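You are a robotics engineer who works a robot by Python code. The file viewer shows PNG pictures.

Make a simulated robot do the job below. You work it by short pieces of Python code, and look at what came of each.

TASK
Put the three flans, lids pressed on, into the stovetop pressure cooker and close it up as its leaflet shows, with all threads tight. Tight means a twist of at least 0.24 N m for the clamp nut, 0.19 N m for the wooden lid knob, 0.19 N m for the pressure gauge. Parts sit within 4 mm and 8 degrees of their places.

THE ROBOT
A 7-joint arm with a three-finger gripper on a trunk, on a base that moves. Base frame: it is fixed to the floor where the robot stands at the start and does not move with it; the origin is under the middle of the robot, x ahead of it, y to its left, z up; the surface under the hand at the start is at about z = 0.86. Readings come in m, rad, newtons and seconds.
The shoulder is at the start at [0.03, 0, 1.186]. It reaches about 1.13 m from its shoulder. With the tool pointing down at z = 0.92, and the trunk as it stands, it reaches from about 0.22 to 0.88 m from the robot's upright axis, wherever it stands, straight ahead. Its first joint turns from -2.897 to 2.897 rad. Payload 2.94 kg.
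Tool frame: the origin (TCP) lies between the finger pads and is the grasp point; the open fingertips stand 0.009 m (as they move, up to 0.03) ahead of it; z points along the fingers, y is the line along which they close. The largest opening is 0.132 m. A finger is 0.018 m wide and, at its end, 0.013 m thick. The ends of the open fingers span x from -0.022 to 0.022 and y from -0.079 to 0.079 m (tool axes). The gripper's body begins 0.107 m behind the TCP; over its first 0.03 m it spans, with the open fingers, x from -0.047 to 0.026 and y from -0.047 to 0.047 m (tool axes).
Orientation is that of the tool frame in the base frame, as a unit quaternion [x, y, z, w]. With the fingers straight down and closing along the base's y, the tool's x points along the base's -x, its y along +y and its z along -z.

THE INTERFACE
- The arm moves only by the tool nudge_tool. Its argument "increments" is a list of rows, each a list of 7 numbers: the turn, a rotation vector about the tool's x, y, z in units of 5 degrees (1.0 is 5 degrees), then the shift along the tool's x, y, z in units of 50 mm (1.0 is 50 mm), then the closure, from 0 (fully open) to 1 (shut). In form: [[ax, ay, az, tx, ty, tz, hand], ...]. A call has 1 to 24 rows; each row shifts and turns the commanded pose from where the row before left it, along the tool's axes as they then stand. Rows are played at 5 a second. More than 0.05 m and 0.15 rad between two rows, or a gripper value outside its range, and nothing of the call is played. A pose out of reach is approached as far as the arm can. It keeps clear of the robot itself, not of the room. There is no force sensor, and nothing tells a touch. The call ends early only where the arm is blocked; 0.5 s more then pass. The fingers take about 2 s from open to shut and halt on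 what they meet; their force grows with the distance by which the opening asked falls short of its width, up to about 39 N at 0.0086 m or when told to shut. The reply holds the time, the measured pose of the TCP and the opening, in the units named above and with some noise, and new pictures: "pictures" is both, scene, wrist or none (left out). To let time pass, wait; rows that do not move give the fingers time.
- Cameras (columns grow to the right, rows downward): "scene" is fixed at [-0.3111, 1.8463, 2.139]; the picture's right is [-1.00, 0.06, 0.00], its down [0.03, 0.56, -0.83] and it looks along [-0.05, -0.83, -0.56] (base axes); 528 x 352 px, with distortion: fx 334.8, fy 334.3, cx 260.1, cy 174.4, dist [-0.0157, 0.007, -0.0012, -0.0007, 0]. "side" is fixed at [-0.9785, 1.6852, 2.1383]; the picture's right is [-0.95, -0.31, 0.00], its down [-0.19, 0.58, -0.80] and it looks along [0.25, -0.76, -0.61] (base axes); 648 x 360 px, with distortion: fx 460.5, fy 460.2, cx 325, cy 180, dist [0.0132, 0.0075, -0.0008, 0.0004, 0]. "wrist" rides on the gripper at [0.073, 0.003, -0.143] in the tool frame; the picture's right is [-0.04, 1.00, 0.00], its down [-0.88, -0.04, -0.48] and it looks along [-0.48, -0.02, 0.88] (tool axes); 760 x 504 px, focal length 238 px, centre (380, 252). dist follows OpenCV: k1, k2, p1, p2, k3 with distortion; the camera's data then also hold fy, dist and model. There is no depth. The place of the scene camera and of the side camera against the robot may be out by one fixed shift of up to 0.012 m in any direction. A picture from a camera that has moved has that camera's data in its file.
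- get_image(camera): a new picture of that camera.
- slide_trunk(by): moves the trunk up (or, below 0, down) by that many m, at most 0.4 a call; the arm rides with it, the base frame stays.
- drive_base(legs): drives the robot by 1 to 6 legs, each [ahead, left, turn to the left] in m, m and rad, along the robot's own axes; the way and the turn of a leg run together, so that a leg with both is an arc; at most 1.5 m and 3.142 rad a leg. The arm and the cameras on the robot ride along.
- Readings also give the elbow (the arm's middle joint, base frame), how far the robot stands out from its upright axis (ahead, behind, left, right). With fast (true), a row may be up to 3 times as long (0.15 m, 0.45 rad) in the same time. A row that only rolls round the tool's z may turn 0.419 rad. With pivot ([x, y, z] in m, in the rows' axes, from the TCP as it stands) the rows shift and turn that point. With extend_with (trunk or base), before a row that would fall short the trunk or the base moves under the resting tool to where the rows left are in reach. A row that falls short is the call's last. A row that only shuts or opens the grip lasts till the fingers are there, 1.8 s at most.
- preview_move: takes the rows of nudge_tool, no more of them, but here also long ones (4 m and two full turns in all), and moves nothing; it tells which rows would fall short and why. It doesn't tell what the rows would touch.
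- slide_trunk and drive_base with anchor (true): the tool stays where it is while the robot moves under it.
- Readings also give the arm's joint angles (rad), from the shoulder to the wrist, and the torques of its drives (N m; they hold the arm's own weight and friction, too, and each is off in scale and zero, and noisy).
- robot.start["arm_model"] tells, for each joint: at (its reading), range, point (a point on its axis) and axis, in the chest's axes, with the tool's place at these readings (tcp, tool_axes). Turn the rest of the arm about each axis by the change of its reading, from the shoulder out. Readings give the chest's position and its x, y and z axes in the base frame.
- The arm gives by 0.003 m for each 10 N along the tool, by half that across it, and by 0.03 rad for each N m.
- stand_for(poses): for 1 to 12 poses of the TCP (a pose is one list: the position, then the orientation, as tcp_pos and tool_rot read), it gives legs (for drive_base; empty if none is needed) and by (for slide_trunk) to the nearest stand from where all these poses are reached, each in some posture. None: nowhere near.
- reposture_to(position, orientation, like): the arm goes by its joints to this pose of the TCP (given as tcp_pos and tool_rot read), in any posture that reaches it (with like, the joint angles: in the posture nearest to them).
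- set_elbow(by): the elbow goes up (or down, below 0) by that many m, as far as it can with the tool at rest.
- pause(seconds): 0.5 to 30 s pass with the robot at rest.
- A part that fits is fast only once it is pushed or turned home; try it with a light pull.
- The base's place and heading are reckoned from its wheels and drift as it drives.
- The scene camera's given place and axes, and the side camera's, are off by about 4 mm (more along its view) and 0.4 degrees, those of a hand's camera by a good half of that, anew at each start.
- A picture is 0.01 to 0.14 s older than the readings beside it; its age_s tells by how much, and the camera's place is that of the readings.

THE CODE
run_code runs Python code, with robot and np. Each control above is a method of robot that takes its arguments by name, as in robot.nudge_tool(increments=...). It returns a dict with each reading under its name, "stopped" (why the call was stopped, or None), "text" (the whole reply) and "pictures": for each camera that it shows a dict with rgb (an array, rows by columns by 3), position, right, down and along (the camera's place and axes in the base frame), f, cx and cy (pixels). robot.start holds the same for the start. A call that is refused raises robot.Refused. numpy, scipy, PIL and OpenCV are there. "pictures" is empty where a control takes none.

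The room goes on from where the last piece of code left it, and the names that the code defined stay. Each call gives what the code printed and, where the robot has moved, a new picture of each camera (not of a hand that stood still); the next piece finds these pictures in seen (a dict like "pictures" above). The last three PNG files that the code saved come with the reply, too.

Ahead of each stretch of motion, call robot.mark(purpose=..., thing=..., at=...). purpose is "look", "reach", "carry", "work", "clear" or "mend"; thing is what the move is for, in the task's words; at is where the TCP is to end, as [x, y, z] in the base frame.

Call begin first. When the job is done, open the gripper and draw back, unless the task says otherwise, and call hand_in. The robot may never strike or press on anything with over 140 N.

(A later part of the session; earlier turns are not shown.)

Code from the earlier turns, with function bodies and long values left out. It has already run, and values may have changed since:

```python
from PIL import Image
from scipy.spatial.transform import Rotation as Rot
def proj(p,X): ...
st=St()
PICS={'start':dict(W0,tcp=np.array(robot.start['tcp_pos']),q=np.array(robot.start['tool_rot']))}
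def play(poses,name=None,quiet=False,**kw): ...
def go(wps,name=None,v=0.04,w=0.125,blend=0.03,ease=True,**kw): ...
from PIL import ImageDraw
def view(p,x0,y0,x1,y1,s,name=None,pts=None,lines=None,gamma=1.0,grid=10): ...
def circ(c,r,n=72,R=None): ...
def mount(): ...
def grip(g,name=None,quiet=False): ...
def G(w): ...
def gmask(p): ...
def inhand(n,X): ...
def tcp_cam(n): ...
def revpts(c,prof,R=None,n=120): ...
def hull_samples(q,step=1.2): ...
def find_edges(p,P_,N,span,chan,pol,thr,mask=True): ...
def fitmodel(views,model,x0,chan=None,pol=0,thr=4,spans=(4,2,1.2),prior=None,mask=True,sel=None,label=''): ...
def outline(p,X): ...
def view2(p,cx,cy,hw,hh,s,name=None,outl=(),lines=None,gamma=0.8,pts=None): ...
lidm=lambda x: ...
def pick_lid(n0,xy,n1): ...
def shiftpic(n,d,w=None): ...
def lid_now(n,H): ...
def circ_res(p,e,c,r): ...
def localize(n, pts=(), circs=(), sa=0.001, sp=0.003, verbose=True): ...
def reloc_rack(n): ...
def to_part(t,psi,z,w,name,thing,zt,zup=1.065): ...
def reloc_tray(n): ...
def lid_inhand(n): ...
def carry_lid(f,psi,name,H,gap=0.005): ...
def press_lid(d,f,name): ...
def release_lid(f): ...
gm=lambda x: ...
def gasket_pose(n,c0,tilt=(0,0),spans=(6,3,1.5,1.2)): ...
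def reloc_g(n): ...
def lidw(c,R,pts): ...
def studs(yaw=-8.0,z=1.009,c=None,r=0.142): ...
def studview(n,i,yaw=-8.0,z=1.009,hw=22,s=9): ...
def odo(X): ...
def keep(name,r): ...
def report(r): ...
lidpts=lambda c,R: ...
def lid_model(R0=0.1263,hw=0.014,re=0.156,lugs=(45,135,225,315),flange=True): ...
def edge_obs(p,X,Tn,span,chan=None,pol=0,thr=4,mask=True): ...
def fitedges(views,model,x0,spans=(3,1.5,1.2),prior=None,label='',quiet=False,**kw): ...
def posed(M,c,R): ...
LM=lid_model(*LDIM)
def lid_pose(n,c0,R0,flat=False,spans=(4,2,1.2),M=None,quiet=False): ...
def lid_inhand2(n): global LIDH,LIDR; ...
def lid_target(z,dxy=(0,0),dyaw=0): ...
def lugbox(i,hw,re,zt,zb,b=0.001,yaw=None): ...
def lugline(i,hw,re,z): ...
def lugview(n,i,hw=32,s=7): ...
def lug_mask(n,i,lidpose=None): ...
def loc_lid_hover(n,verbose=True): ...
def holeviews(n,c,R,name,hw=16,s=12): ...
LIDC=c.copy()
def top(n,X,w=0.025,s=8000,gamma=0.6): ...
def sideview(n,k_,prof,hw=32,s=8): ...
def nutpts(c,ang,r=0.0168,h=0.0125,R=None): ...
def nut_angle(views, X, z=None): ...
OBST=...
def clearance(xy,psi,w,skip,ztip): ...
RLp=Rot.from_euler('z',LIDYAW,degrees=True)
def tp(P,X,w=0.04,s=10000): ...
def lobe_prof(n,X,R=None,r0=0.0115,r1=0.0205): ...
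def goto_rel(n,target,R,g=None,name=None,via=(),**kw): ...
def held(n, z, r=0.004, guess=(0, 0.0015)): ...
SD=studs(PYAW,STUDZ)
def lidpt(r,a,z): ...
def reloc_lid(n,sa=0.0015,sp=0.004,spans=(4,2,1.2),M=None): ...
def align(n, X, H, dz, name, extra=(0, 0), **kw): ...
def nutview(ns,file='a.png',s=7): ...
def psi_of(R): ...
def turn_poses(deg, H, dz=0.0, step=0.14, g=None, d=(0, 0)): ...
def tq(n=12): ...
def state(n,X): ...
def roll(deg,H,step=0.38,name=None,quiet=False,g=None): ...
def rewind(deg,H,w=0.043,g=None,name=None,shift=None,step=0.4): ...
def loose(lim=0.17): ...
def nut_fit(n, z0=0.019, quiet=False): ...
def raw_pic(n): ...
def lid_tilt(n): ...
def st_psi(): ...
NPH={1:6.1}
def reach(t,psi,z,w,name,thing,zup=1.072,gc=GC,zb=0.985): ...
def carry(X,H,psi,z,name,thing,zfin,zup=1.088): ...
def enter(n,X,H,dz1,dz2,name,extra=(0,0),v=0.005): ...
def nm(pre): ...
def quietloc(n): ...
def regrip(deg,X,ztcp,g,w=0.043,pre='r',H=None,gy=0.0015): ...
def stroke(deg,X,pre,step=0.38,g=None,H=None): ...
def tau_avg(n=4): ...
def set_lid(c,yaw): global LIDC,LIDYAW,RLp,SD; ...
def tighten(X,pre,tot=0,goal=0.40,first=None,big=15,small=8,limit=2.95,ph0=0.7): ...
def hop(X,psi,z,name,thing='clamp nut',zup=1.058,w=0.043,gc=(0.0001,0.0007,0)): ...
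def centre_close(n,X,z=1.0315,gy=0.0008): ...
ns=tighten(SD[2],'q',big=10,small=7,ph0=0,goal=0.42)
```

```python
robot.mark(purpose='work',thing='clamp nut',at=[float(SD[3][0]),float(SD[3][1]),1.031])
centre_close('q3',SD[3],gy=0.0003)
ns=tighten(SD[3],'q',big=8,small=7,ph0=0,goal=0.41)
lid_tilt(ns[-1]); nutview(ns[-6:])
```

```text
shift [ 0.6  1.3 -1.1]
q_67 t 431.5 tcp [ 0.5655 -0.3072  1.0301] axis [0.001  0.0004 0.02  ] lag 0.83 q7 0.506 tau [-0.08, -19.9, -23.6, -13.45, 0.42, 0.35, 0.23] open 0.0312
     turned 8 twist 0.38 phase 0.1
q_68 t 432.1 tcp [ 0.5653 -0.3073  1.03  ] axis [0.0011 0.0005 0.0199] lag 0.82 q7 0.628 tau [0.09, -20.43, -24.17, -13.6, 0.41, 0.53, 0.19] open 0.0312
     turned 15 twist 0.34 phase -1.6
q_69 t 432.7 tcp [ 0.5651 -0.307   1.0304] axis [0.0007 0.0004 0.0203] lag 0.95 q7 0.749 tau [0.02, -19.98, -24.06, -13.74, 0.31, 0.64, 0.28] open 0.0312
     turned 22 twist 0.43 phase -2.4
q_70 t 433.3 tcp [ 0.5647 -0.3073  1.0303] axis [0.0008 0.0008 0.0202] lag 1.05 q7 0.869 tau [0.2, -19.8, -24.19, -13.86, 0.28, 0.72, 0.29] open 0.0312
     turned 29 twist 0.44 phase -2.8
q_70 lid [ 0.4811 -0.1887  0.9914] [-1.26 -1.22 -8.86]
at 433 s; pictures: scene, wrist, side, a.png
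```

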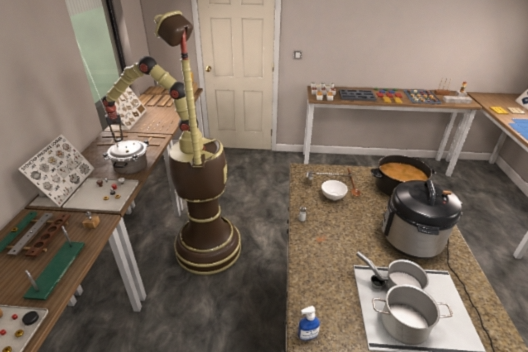

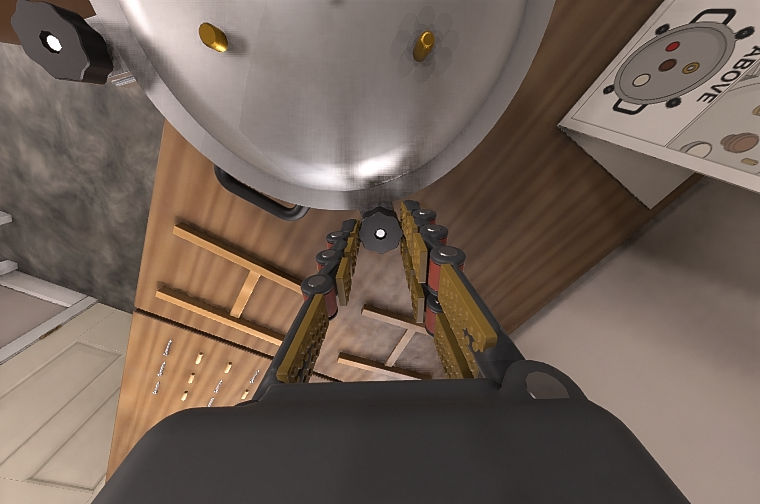

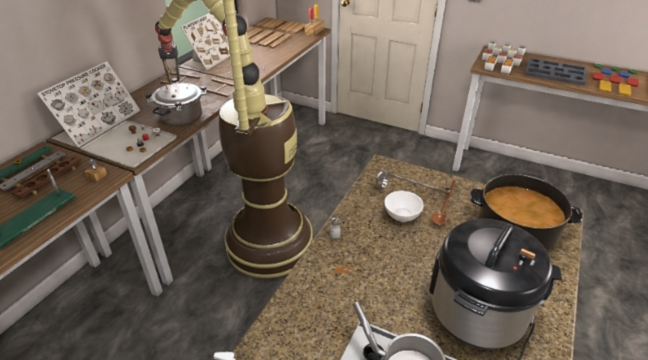

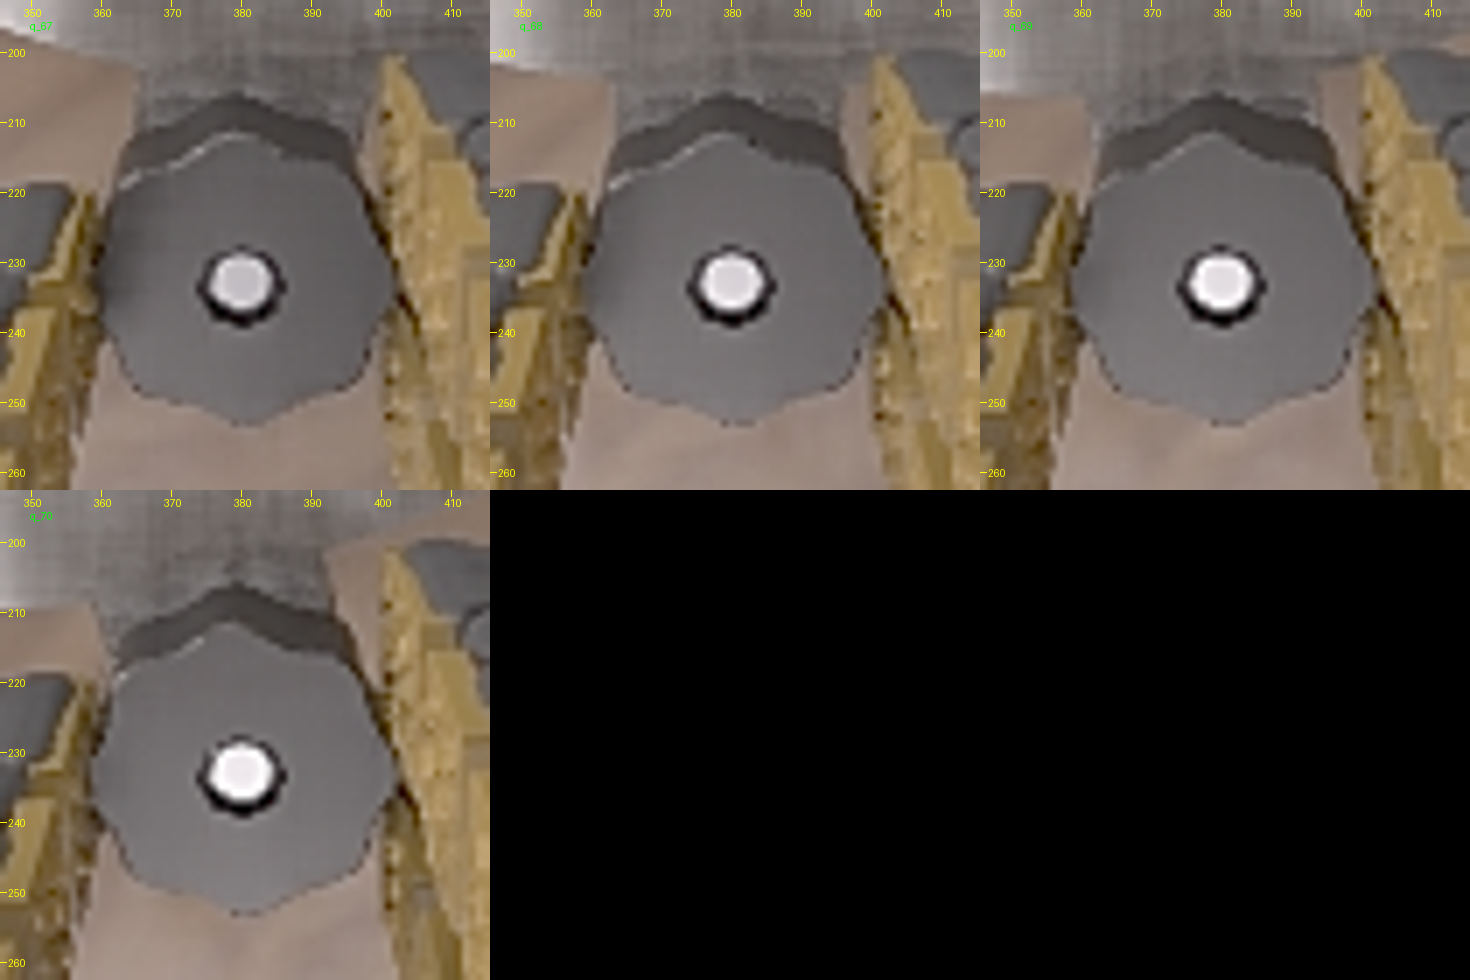

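```python
def gallery(X,names,half=0.03,size=300,file='a.png',outl=None,cols=5,gamma=0.7,zc=-0.012):
    ims=[]
    for n in names:
        p=PICS[n]; Xc=np.array(X)+[0,0,zc]; u=proj(p,Xc[None])[0]; d=np.dot(Xc-p['position'],p['along']); h=int(half/d*238)+1
        if not (5<u[0]<755 and 5<u[1]<499): continue
        im=view2(n,u[0],u[1],h,h,size/(2*h),outl=outl or (),gamma=gamma).resize((size,size)); v=p['position']-Xc
        ImageDraw.Draw(im).text((25,22),'%s d%.2f el%.0f'%(n,np.linalg.norm(v),np.degrees(np.arctan2(v[2],np.hypot(*v[:2])))),fill=(0,255,0)); ims.append(im)
    W=Image.new('RGB',(cols*size,size*((len(ims)+cols-1)//cols)))
    for i,im in enumerate(ims): W.paste(im,((i%cols)*size,(i//cols)*size))
    W.save(file)
def lowviews(X,k=10):
    L=[]
    for n,p in PICS.items():
        if 'position' not in p or p['rgb'].shape[1]!=760: continue
        v=p['position']-X; u=proj(p,np.array(X)[None])[0]; d=-np.dot(v,p['along'])
        if d>0.05 and 25<u[0]<735 and 25<u[1]<480 and gmask(p)[int(u[1]),int(u[0])]>0: L.append((round(float(np.degrees(np.arctan2(v[2],np.hypot(*v[:2]))))),round(float(d),2),n))
    return sorted(L)
print(lowviews(OBST['gauge'][0])[:25]); print(lowviews(OBST['knob'][0])[:25])
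```

```text
[(25, 0.25, 'e2'), (27, 0.24, 'g2'), (31, 0.2, 'd2'), (32, 0.27, 'g1'), (32, 0.3, 'e1'), (35, 0.39, 'n5'), (35, 0.39, 'r_2'), (35, 0.39, 'r_4'), (35, 0.39, 'r_6'), (35, 0.39, 'r_8'), (36, 0.37, 'p_46'), (36, 0.4, 'n4'), (37, 0.36, 'r_39'), (37, 0.36, 'r_41'), (37, 0.36, 'r_43'), (37, 0.36, 'r_45'), (37, 0.41, 'n3'), (38, 0.26, 'n_7'), (38, 0.27, 'n_3'), (38, 0.27, 'n_5'), (38, 0.33, 'p_47'), (39, 0.25, 'd1'), (39, 0.27, 'n_1'), (39, 0.27, 'p_48'), (39, 0.31, 'p5')]
[(30, 0.2, 'c4'), (30, 0.27, 'h1'), (31, 0.39, 'p_47'), (32, 0.33, 'p_48'), (33, 0.33, 'r_39'), (33, 0.33, 'r_41'), (33, 0.33, 'r_43'), (33, 0.33, 'r_45'), (35, 0.23, 'c3'), (35, 0.33, 'r_2'), (35, 0.33, 'r_4'), (35, 0.33, 'r_6'), (35, 0.33, 'r_8'), (36, 0.18, 'n1'), (36, 0.26, 'b3'), (36, 0.26, 'b4'), (36, 0.34, 'n5'), (37, 0.18, 'n2'), (37, 0.27, 'p3'), (37, 0.28, 'n_9'), (37, 0.35, 'n4'), (38, 0.35, 'n3'), (41, 0.39, 'm14'), (41, 0.39, 'm16'), (41, 0.39, 'm18')]
at 433 s; pictures: none, as the robot has not moved
```

```python
gallery(OBST['gauge'][0],['e2','g2','d2','f2','d1','n_7','n1','p1','m2','h4'],half=0.032,file='a.png')
gallery(OBST['knob'][0],['c4','h1','h2','c3','n1','n2','b4','p3','m2','o_27'],half=0.032,file='b.png',zc=-0.015)
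p=PICS['b2']; Image.fromarray(p['rgb']).save('c.png')
```

```text
at 433 s; pictures: a.png, b.png, c.png
```

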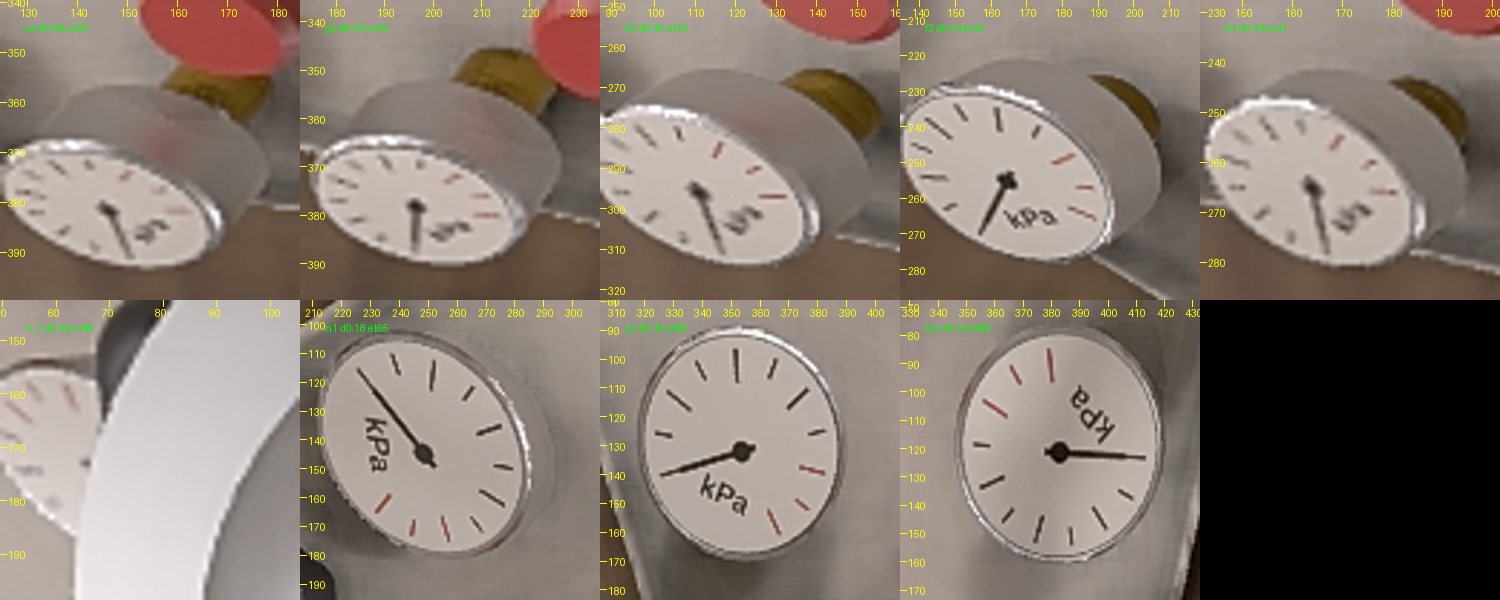

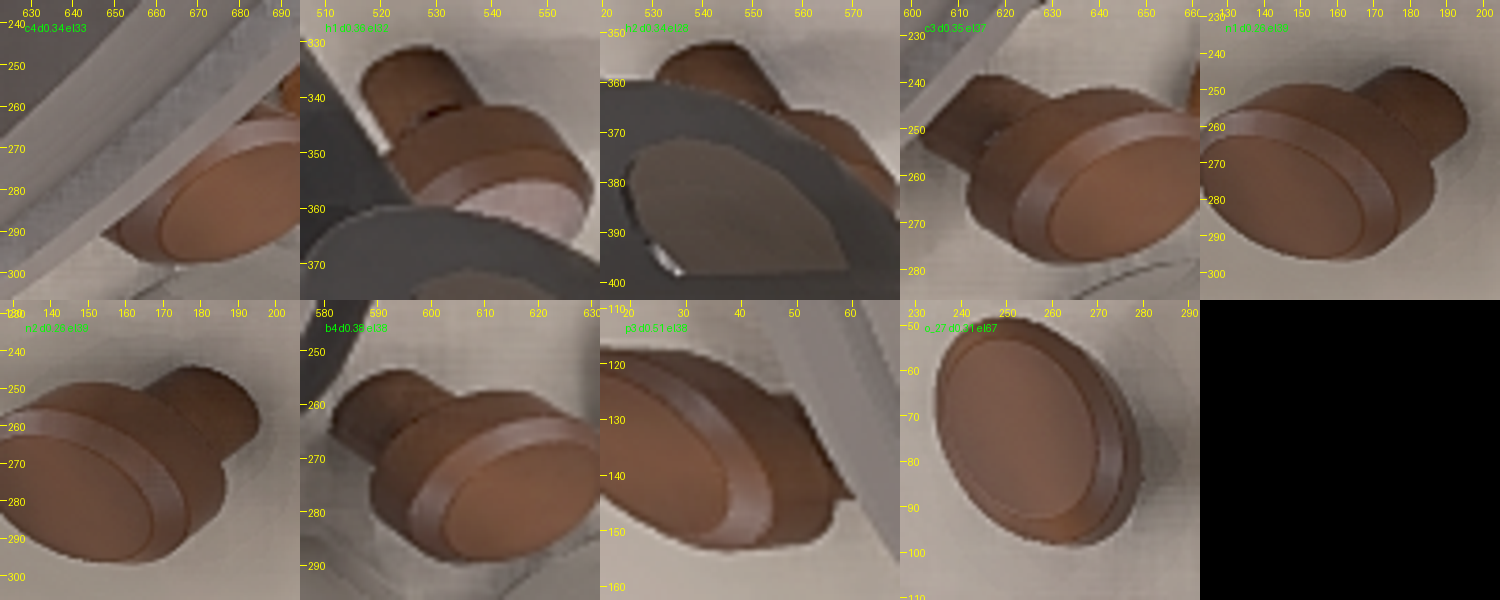

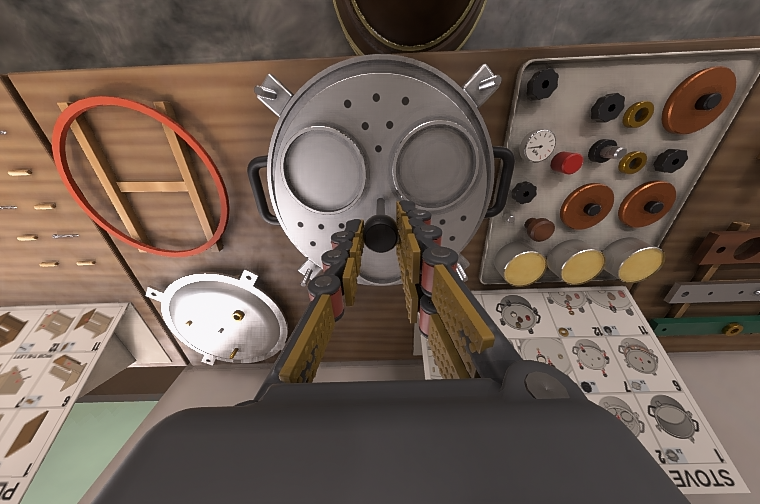

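```python
import os
print([f for f in os.listdir('.') if f.endswith('.png')][:80])
GA=OBST['gauge'][0]; KN=OBST['knob'][0]
xg=fitmodel(['d2','f2','d1','n1','p1','m2','g2'],lambda x:revpts(x[:3],[(x[3],0),(x[3],-x[4])]),[*GA,0.0205,0.014],spans=(2.5,1.5,1.2),prior=[1,1,0.002,1,0.002])
xk=fitmodel(['n1','n2','b4','b3','o_27','o3','c3'],lambda x:revpts(x[:3],[(0.015,0),(x[3],-0.004),(x[3],-x[4])]),[*KN,0.0185,0.014],chan='sat',spans=(2.5,1.5,1.2),prior=[1,1,0.002,1,0.002])
gallery(GA,['e2','g2','d2','f2','n1'],half=0.04,file='a.png',outl=[revpts(xg[:3],[(xg[3],0),(xg[3],-xg[4])]),revpts(np.r_[xg[:2],0.864],[(0.009,0),(0.009,0.017)])],zc=-0.014)
gallery(KN,['h1','c3','n1','b4','o3'],half=0.04,file='b.png',outl=[revpts(xk[:3],[(0.015,0),(xk[3],-0.004),(xk[3],-xk[4])]),revpts(np.r_[xk[:2],0.864],[(0.009,0),(0.009,0.017)])],zc=-0.016)
```

```text
['a.png', 'c.png', 'b.png']
 fit [0.4774 0.0335 0.8956 0.02   0.0146] [(134, 0.22), (131, 0.22), (111, 0.2), (123, 0.82), (160, 0.29), (177, 0.3), (73, 0.23)]
 fit [0.6085 0.0529 0.9012 0.0186 0.0149] [(134, 0.16), (62, 0.47), (92, 0.12), (94, 0.13), (79, 0.68), (78, 0.4), (109, 0.2)]
at 433 s; pictures: a.png, b.png
```

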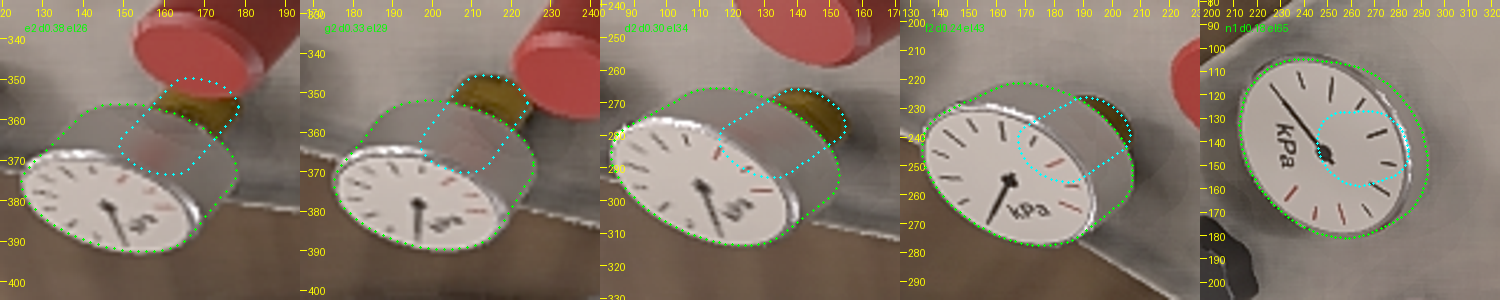

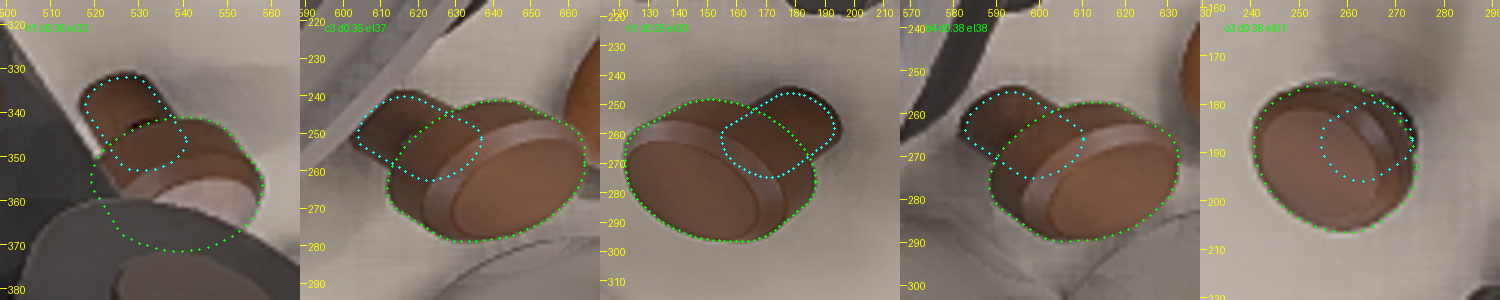

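```python
GA=xg[:3].copy(); KN=xk[:3].copy(); OBST['gauge']=(GA,0.020); OBST['knob']=(KN,0.0187)
robot.mark(purpose='clear',thing='clamp nut',at=[float(st.p[0]),float(st.p[1]),1.075])
grip(G(0.043),quiet=True)
print(clearance(GA,85,0.054,['gauge'],0.883))
OFF=np.array([0.0003,-0.0018,0.0003])
reach(GA,85,0.9138,0.054,'s1','pressure gauge',zup=1.078,zb=1.01,gc=np.array([0,0.0011,0]))
def fit_in_hand(n,prof,x0,chan=None,prior=(1,1,0.002),spans=(3,1.5,1.2),sel=None):
    p,R=tcp_cam(n)
    return fitmodel([n],lambda x:p+R.apply(revpts(x,[(r,-z) for r,z in prof])),x0,chan=chan,spans=spans,prior=list(prior),sel=sel,label=n)
GP=[(0.020,0),(0.020,-0.0146)]
print(tcp_cam('s1')[0],inhand('s1',GA))
hx=fit_in_hand('s1',GP,inhand('s1',GA))
p,R=tcp_cam('s1'); view2('s1',380,232,50,45,9,'a.png',outl=[p+R.apply(revpts(hx,[(r,-z) for r,z in GP]))],pts=[p+R.apply(hx)])
```

```text
(np.float64(0.0324838300691826), 'red')
t 440.3 tcp [0.4761 0.0328 0.9133] err mm [-2.7  1.3 -0.8] ang [-0.08 -0.08  0.12] open 0.0535 stop None
   q [-0.428, 0.197, 0.656, 1.756, -0.002, 0.525, -1.056] tau [-0.5, -19.1, -22.75, -11.03, 0.18, -0.2, -0.21]
[0.4786 0.0321 0.9134] [-0.0013  0.0014  0.0178]
s1 fit [0.0006 0.001  0.0184] [(119, 0.21)]
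at 440 s; pictures: scene, wrist, side, a.png
```

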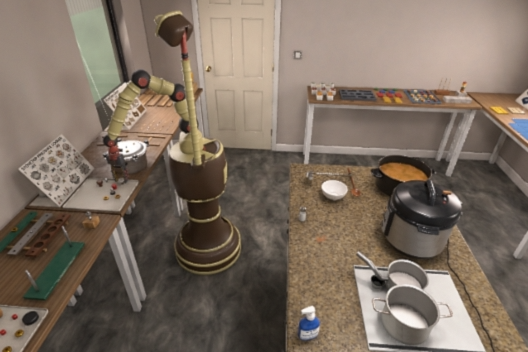

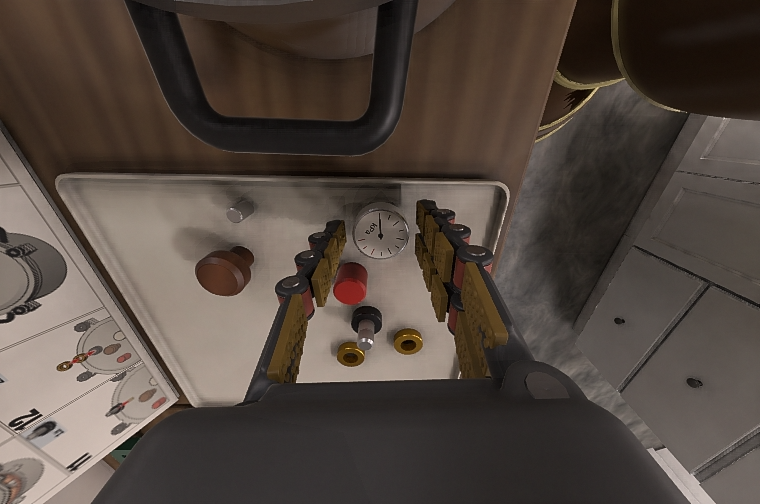

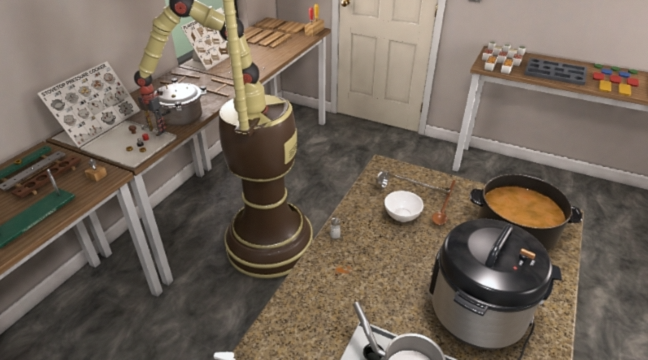

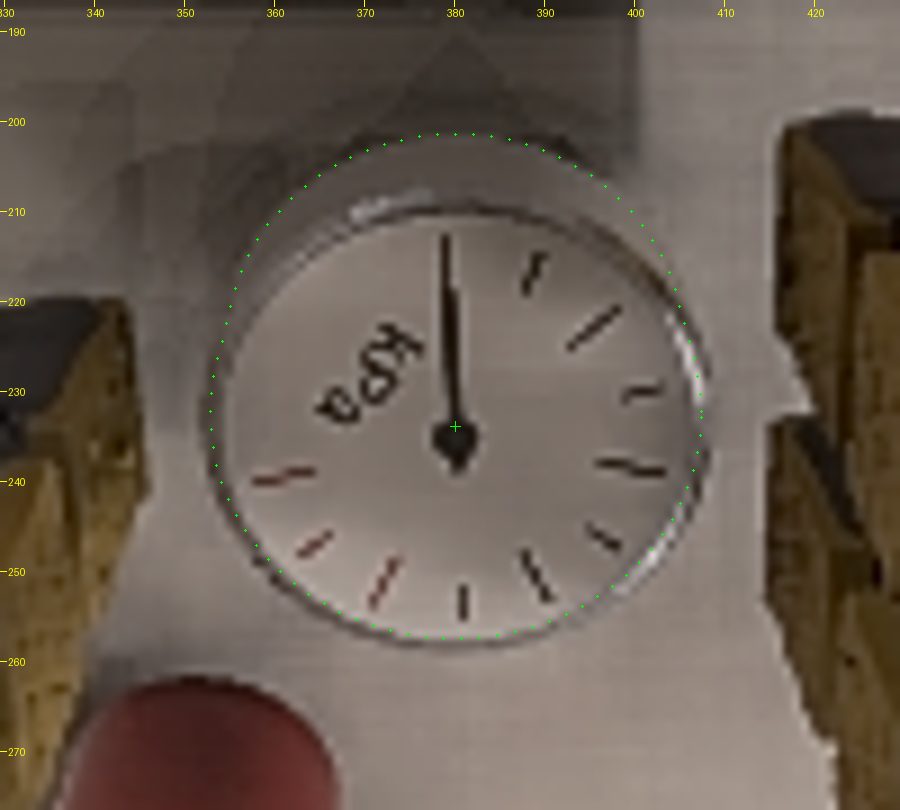

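```python
grip(1.0,'s2')
GP=[(0.0207,0),(0.0207,-0.002),(0.020,-0.0146)]
hx=fit_in_hand('s2',GP,[0,0.001,0.0175])
p,R=tcp_cam('s2'); view2('s2',380,232,50,45,7,'a.png',outl=[p+R.apply(revpts(hx,[(r,-z) for r,z in GP]))],pts=[p+R.apply(hx)])
L0=np.array([0.4819,-0.1912,0.9915]); R0_=Rot.from_euler('z',-8.29,degrees=True)
V=['m4','m7','m9','m10','m11','m12','m14','m15','m16','m17','m20','m21','n3','n5','n_1','n_3','n_7']
def w0(x): return L0+R0_.apply(x)
def vis(X,V): return [n for n in V if (lambda u:12<u[0]<748 and 12<u[1]<490 and gmask(PICS[n])[int(u[1]),int(u[0])]>0)(proj(PICS[n],np.array(X)[None])[0])]
g0=[0.062*np.cos(np.radians(-120)),0.062*np.sin(np.radians(-120)),0.023]
xgs=fitmodel(vis(w0(g0),V),lambda x:revpts(w0(x[:3]),[(x[3]-0.0008,0),(x[3],-0.0008),(x[3],0.0145-x[2])]),[*g0,0.005],chan='sat',spans=(2,1.2,1.0),label='gauge stud')
s0=[0.062*np.cos(np.radians(120)),0.062*np.sin(np.radians(120)),0.0241]
xvs=fitmodel(vis(w0(s0),V),lambda x:revpts(w0(x[:3]),[(x[3]-0.0008,0),(x[3],-0.0008),(x[3],0.0145-x[2])]),[*s0,0.0107],chan='sat',spans=(2,1.2,1.0),label='seat')
v0=[0.062,0,0.0375]
xvp=fitmodel(vis(w0(v0),V),lambda x:revpts(w0(x[:3]),[(x[3]-0.0012,0),(x[3],-0.003),(x[3],0.0145-x[2])]),[*v0,0.0035],chan='sat',spans=(2,1.2,1.0),label='vent')
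gallery(w0(xgs[:3]),['m4','m12','m14','m20','n5'],half=0.014,file='b.png',outl=[revpts(w0(xgs[:3]),[(xgs[3]-0.0008,0),(xgs[3],-0.0008),(xgs[3],0.0145-xgs[2])])],zc=-0.004)
```

```text
t 441.7 tcp [0.4757 0.0326 0.9137] err mm [-3.1  1.1 -0.4] ang [-0.16  0.01  0.12] open 0.0407 stop None
   q [-0.428, 0.199, 0.656, 1.754, -0.005, 0.532, -1.052] tau [-0.35, -18.13, -21.87, -10.63, 0.27, -0.3, -0.21]
s2 fit [-0.0003  0.0011  0.0207] [(79, 0.18)]
gauge stud fit [-0.0311 -0.0539  0.0239  0.0044] [(48, 0.18), (49, 0.18), (52, 0.2), (25, 0.19), (35, 0.22), (51, 0.2), (37, 0.22), (51, 0.18), (36, 0.22), (36, 0.2), (21, 0.52), (30, 0.29), (24, 0.1), (23, 0.2), (22, 0.21)]
seat fit [-0.031   0.0538  0.0241  0.0103] [(80, 0.12), (77, 0.21), (84, 0.1), (75, 0.26), (57, 0.21), (79, 0.2), (40, 0.21), (82, 0.22), (40, 0.2), (83, 0.19), (83, 0.18), (77, 0.39), (79, 0.3), (79, 0.3), (80, 0.21)]
vent fit [0.0621 0.0001 0.038  0.0036] [(84, 0.1), (59, 0.2), (87, 0.2), (58, 0.2), (88, 0.1), (88, 0.1), (104, 0.4), (26, 0.1), (58, 0.15), (61, 0.3), (59, 0.3)]
at 442 s; pictures: scene, wrist, side, a.png, b.png
```

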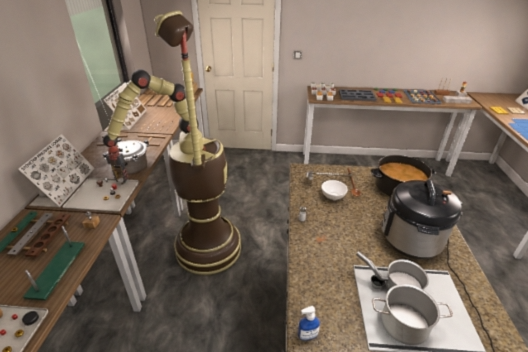

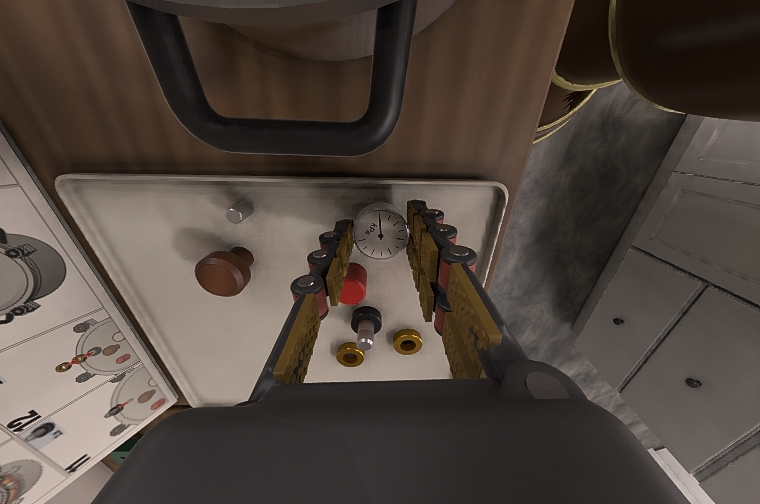

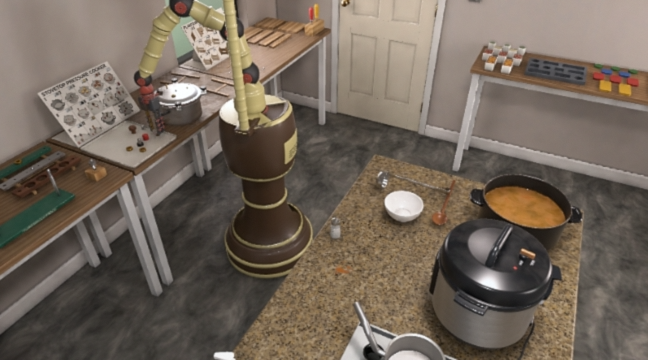

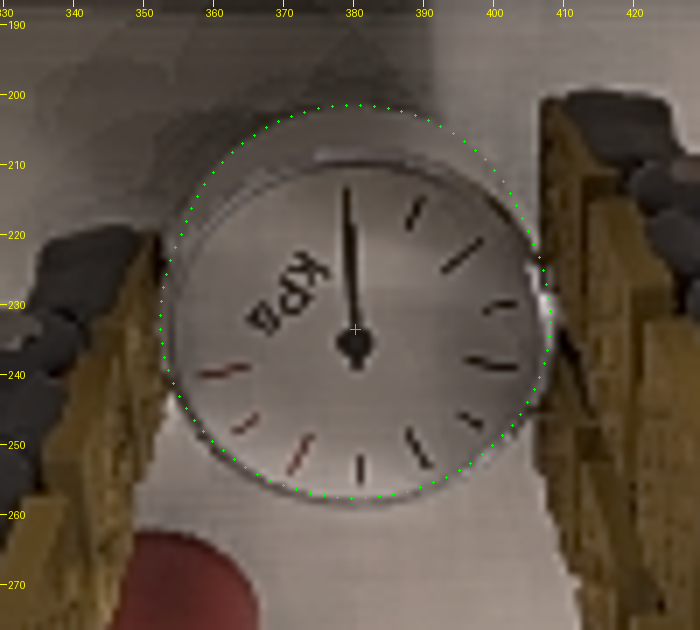

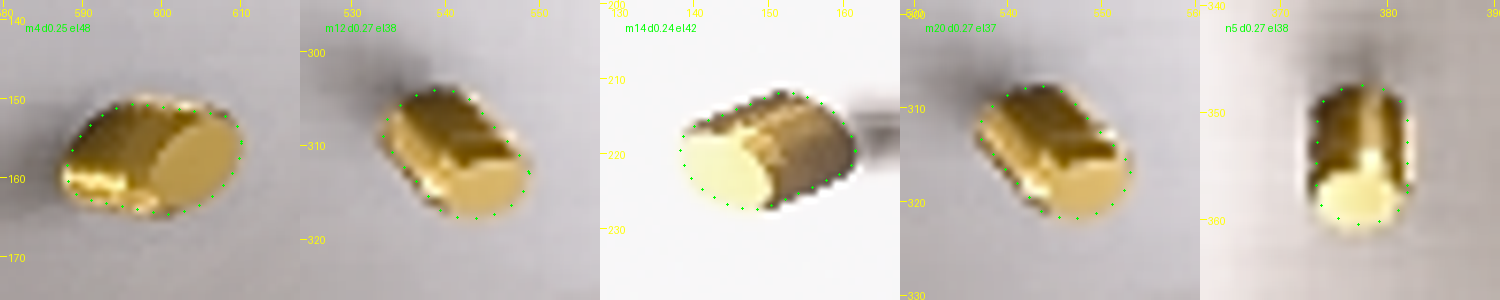

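```python
OBST.pop('gauge')
set_lid(LIDC+[-0.0003,0,0],-9.45)
def lidw(x): return LIDC+RLp.apply(x)
GS=lidw(xgs[:3]); HG=np.array([0.0,0.0011,0.018]); print(GS)
OFF=np.array([0.0008,-0.0022,0.0005])
carry(GS,HG,160,1.0705,'s3','pressure gauge',1.06,zup=1.095)
reloc_lid('s3'); print(tcp_cam('s3')[0],'stud in hand',inhand('s3',GS),st.p); lid_tilt('s3')
def lid_lines():
    return [posed(LM,LIDC,RLp)[0]]+[circ(s,0.003) for s in SD]+[circ(lidw([0,0,0.0254]),0.0035),circ(lidw(xvs[:3]),0.0098),circ(lidw(xvp[:3]),0.0024),circ(lidw(xgs[:3]),0.004)]
view('s3',90,20,560,330,3,'b.png',lines=lid_lines(),gamma=0.9)
view2('s3',380,232,50,45,7,'a.png')
```

```text
[ 0.4417 -0.2396  1.0154]
t 444.7 tcp [ 0.4439 -0.2417  1.0727] err mm [ 1.  -1.   1.7] ang [0.02 0.11 0.2 ] open 0.0407 stop None
   q [0.173, -0.152, 0.529, 1.957, 0.002, 0.806, -2.969] tau [-0.74, -13.25, -21.43, -14.77, 0.14, -0.32, -0.2]
lidloc s3 [ 0.01  0.01 -0.02] [-1.  -1.2  0.1] 206 0.13
[ 0.4449 -0.2405  1.0723] stud in hand [-0.0032  0.0001  0.057 ] [ 0.4429 -0.2407  1.071 ]
s3 lid [ 0.4824 -0.1903  0.9914] [-0.14  0.08 -9.06]
at 445 s; pictures: scene, wrist, side, b.png, a.png
```

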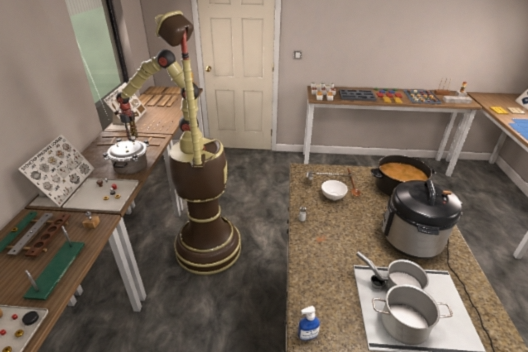

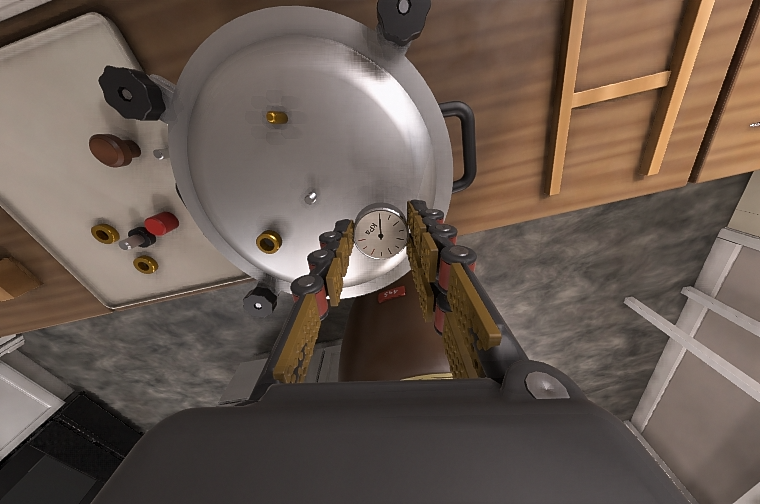

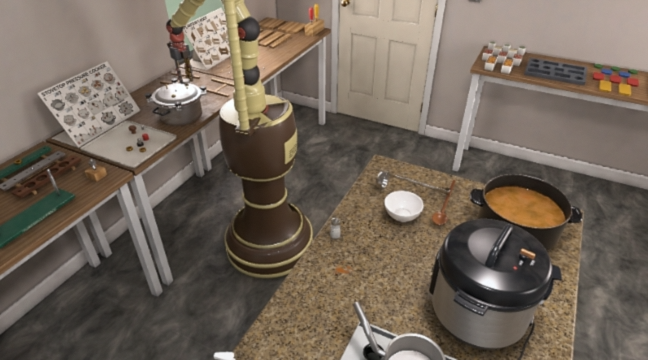

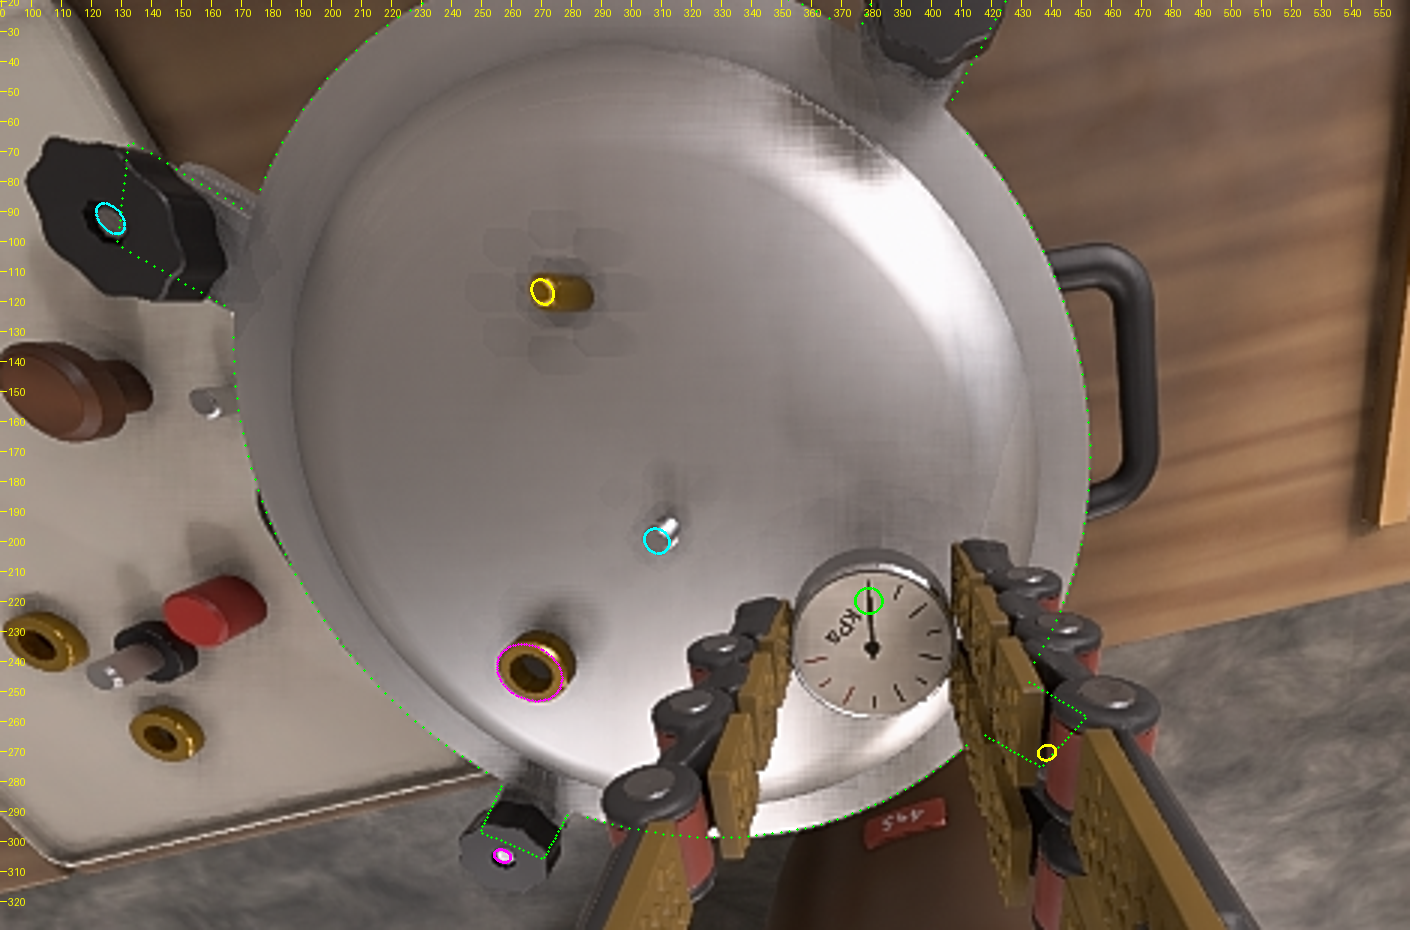

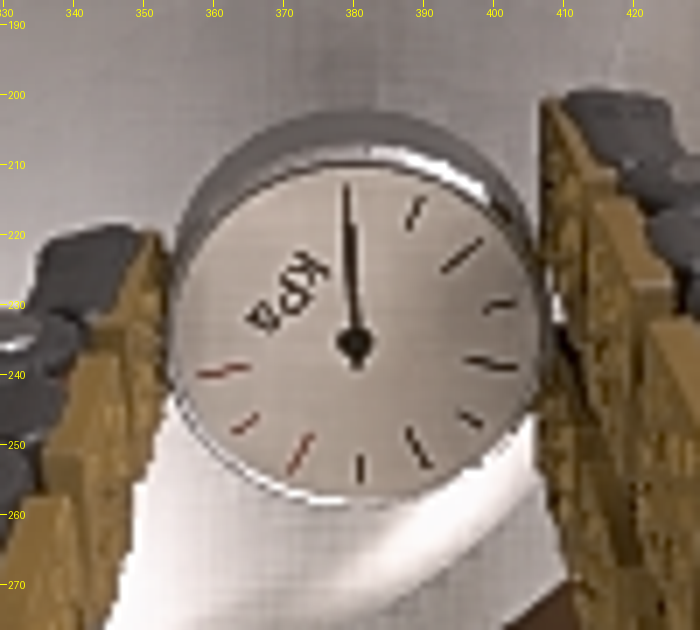

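```python
enter('s3',GS,HG+[0,0,0.0316],0.004,0.0025,'s4')
reloc_lid('s4'); print(tcp_cam('s4')[0],'stud in hand',inhand('s4',GS),st.p)
```

```text
move [-2.7  2.   0. ]
t 445.9 tcp [ 0.4409 -0.2389  1.0664] err mm [ 0.7 -0.2  1.9] ang [-0.13 -0.09  0.09] open 0.0407 stop None
   q [0.166, -0.154, 0.538, 1.967, 0.002, 0.787, -2.96] tau [-0.16, -12.81, -20.83, -14.81, 0.25, -0.18, -0.18]
lidloc s4 [ 0.02  0.   -0.03] [-0.5 -0.8 -0.1] 170 0.11
[ 0.4415 -0.2374  1.0661] stud in hand [0.001  0.002  0.0507] [ 0.4402 -0.2388  1.0645]
at 446 s; pictures: scene, wrist, side
```

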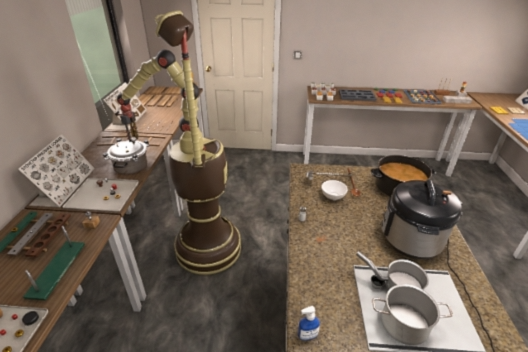

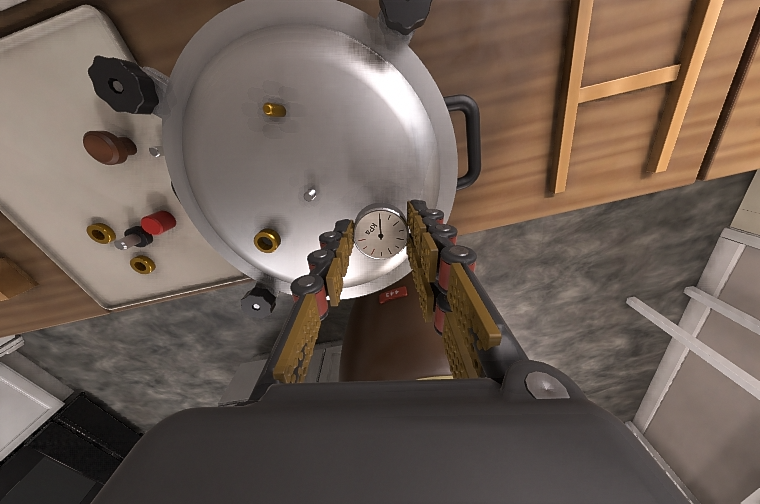

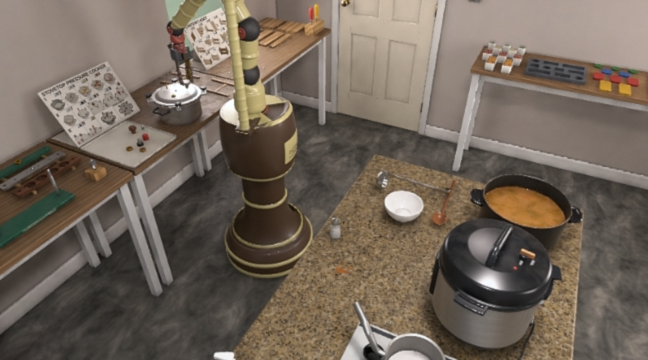

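```python
enter('s4',GS,HG+[0,0,0.0316],0.0008,0.0047,'s5',v=0.003)
reloc_lid('s5'); print(tcp_cam('s5')[0],'stud in hand',inhand('s5',GS),st.p)
nutview(['s4','s5'])
```

```text
move [ 0.7 -1.2  0. ]
t 446.9 tcp [ 0.4412 -0.2401  1.0608] err mm [ 0.3 -0.2  1.8] ang [-0.04 -0.23  0.09] open 0.0407 stop None
   q [0.171, -0.148, 0.545, 1.969, 0.003, 0.771, -2.965] tau [-0.45, -12.62, -19.94, -12.33, 0.05, 0.43, -0.12]
lidloc s5 [ 0.   -0.01 -0.  ] [-1.  -0.1  0.4] 177 0.17
[ 0.4431 -0.239   1.0604] stud in hand [-0.0012  0.001   0.045 ] [ 0.4409 -0.2399  1.059 ]
at 447 s; pictures: scene, wrist, side, a.png
```

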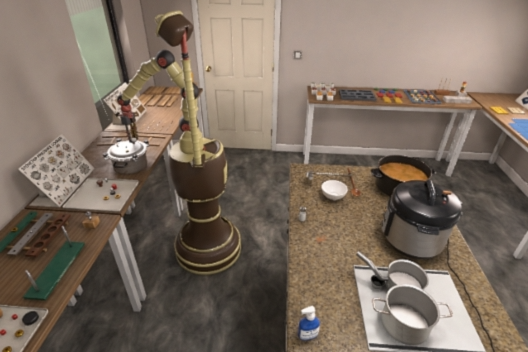

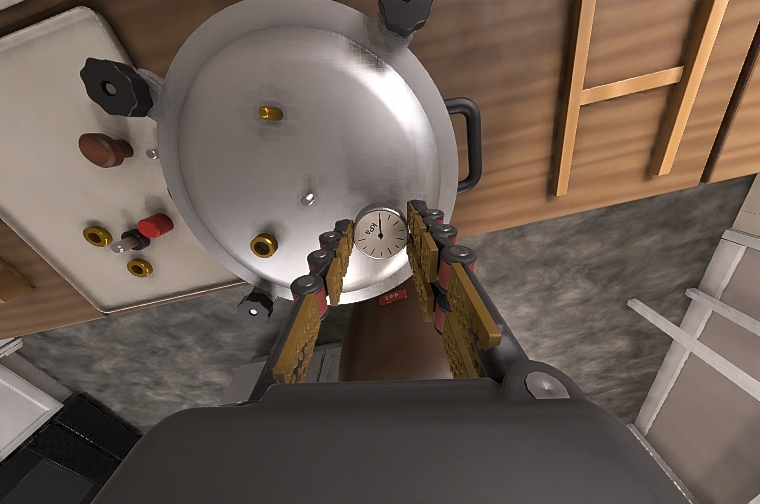

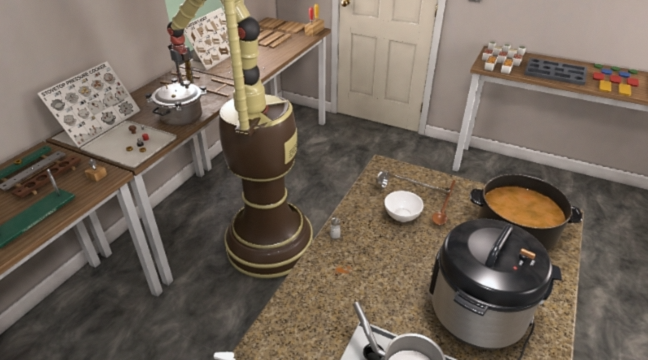

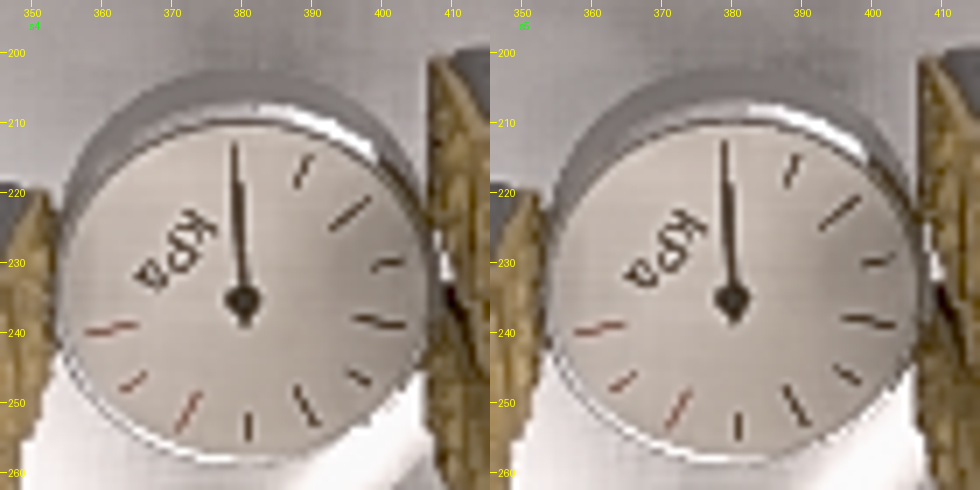

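```python
go([(st.p+st.R.apply([-0.0007,0,0])+[0,0,-0.003],)],'s6',v=0.003)
reloc_lid('s6'); print(tcp_cam('s6')[0],'stud in hand',inhand('s6',GS),st.p)
nutview(['s5','s6'])
```

```text
t 447.5 tcp [ 0.4411 -0.24    1.0608] err mm [ 0.9 -0.3  4.8] ang [-0.02 -0.11  0.09] open 0.0407 stop None
   q [0.169, -0.148, 0.545, 1.967, 0.002, 0.77, -2.964] tau [-1.56, -10.1, -15.14, -8.49, 0.51, 0.66, -0.19]
lidloc s6 [ 0.01 -0.    0.01] [-1.  -0.   0.4] 182 0.18
[ 0.443  -0.2389  1.0604] stud in hand [-0.0011  0.0011  0.045 ] [ 0.4403 -0.2397  1.056 ]
at 448 s; pictures: scene, wrist, side, a.png
```

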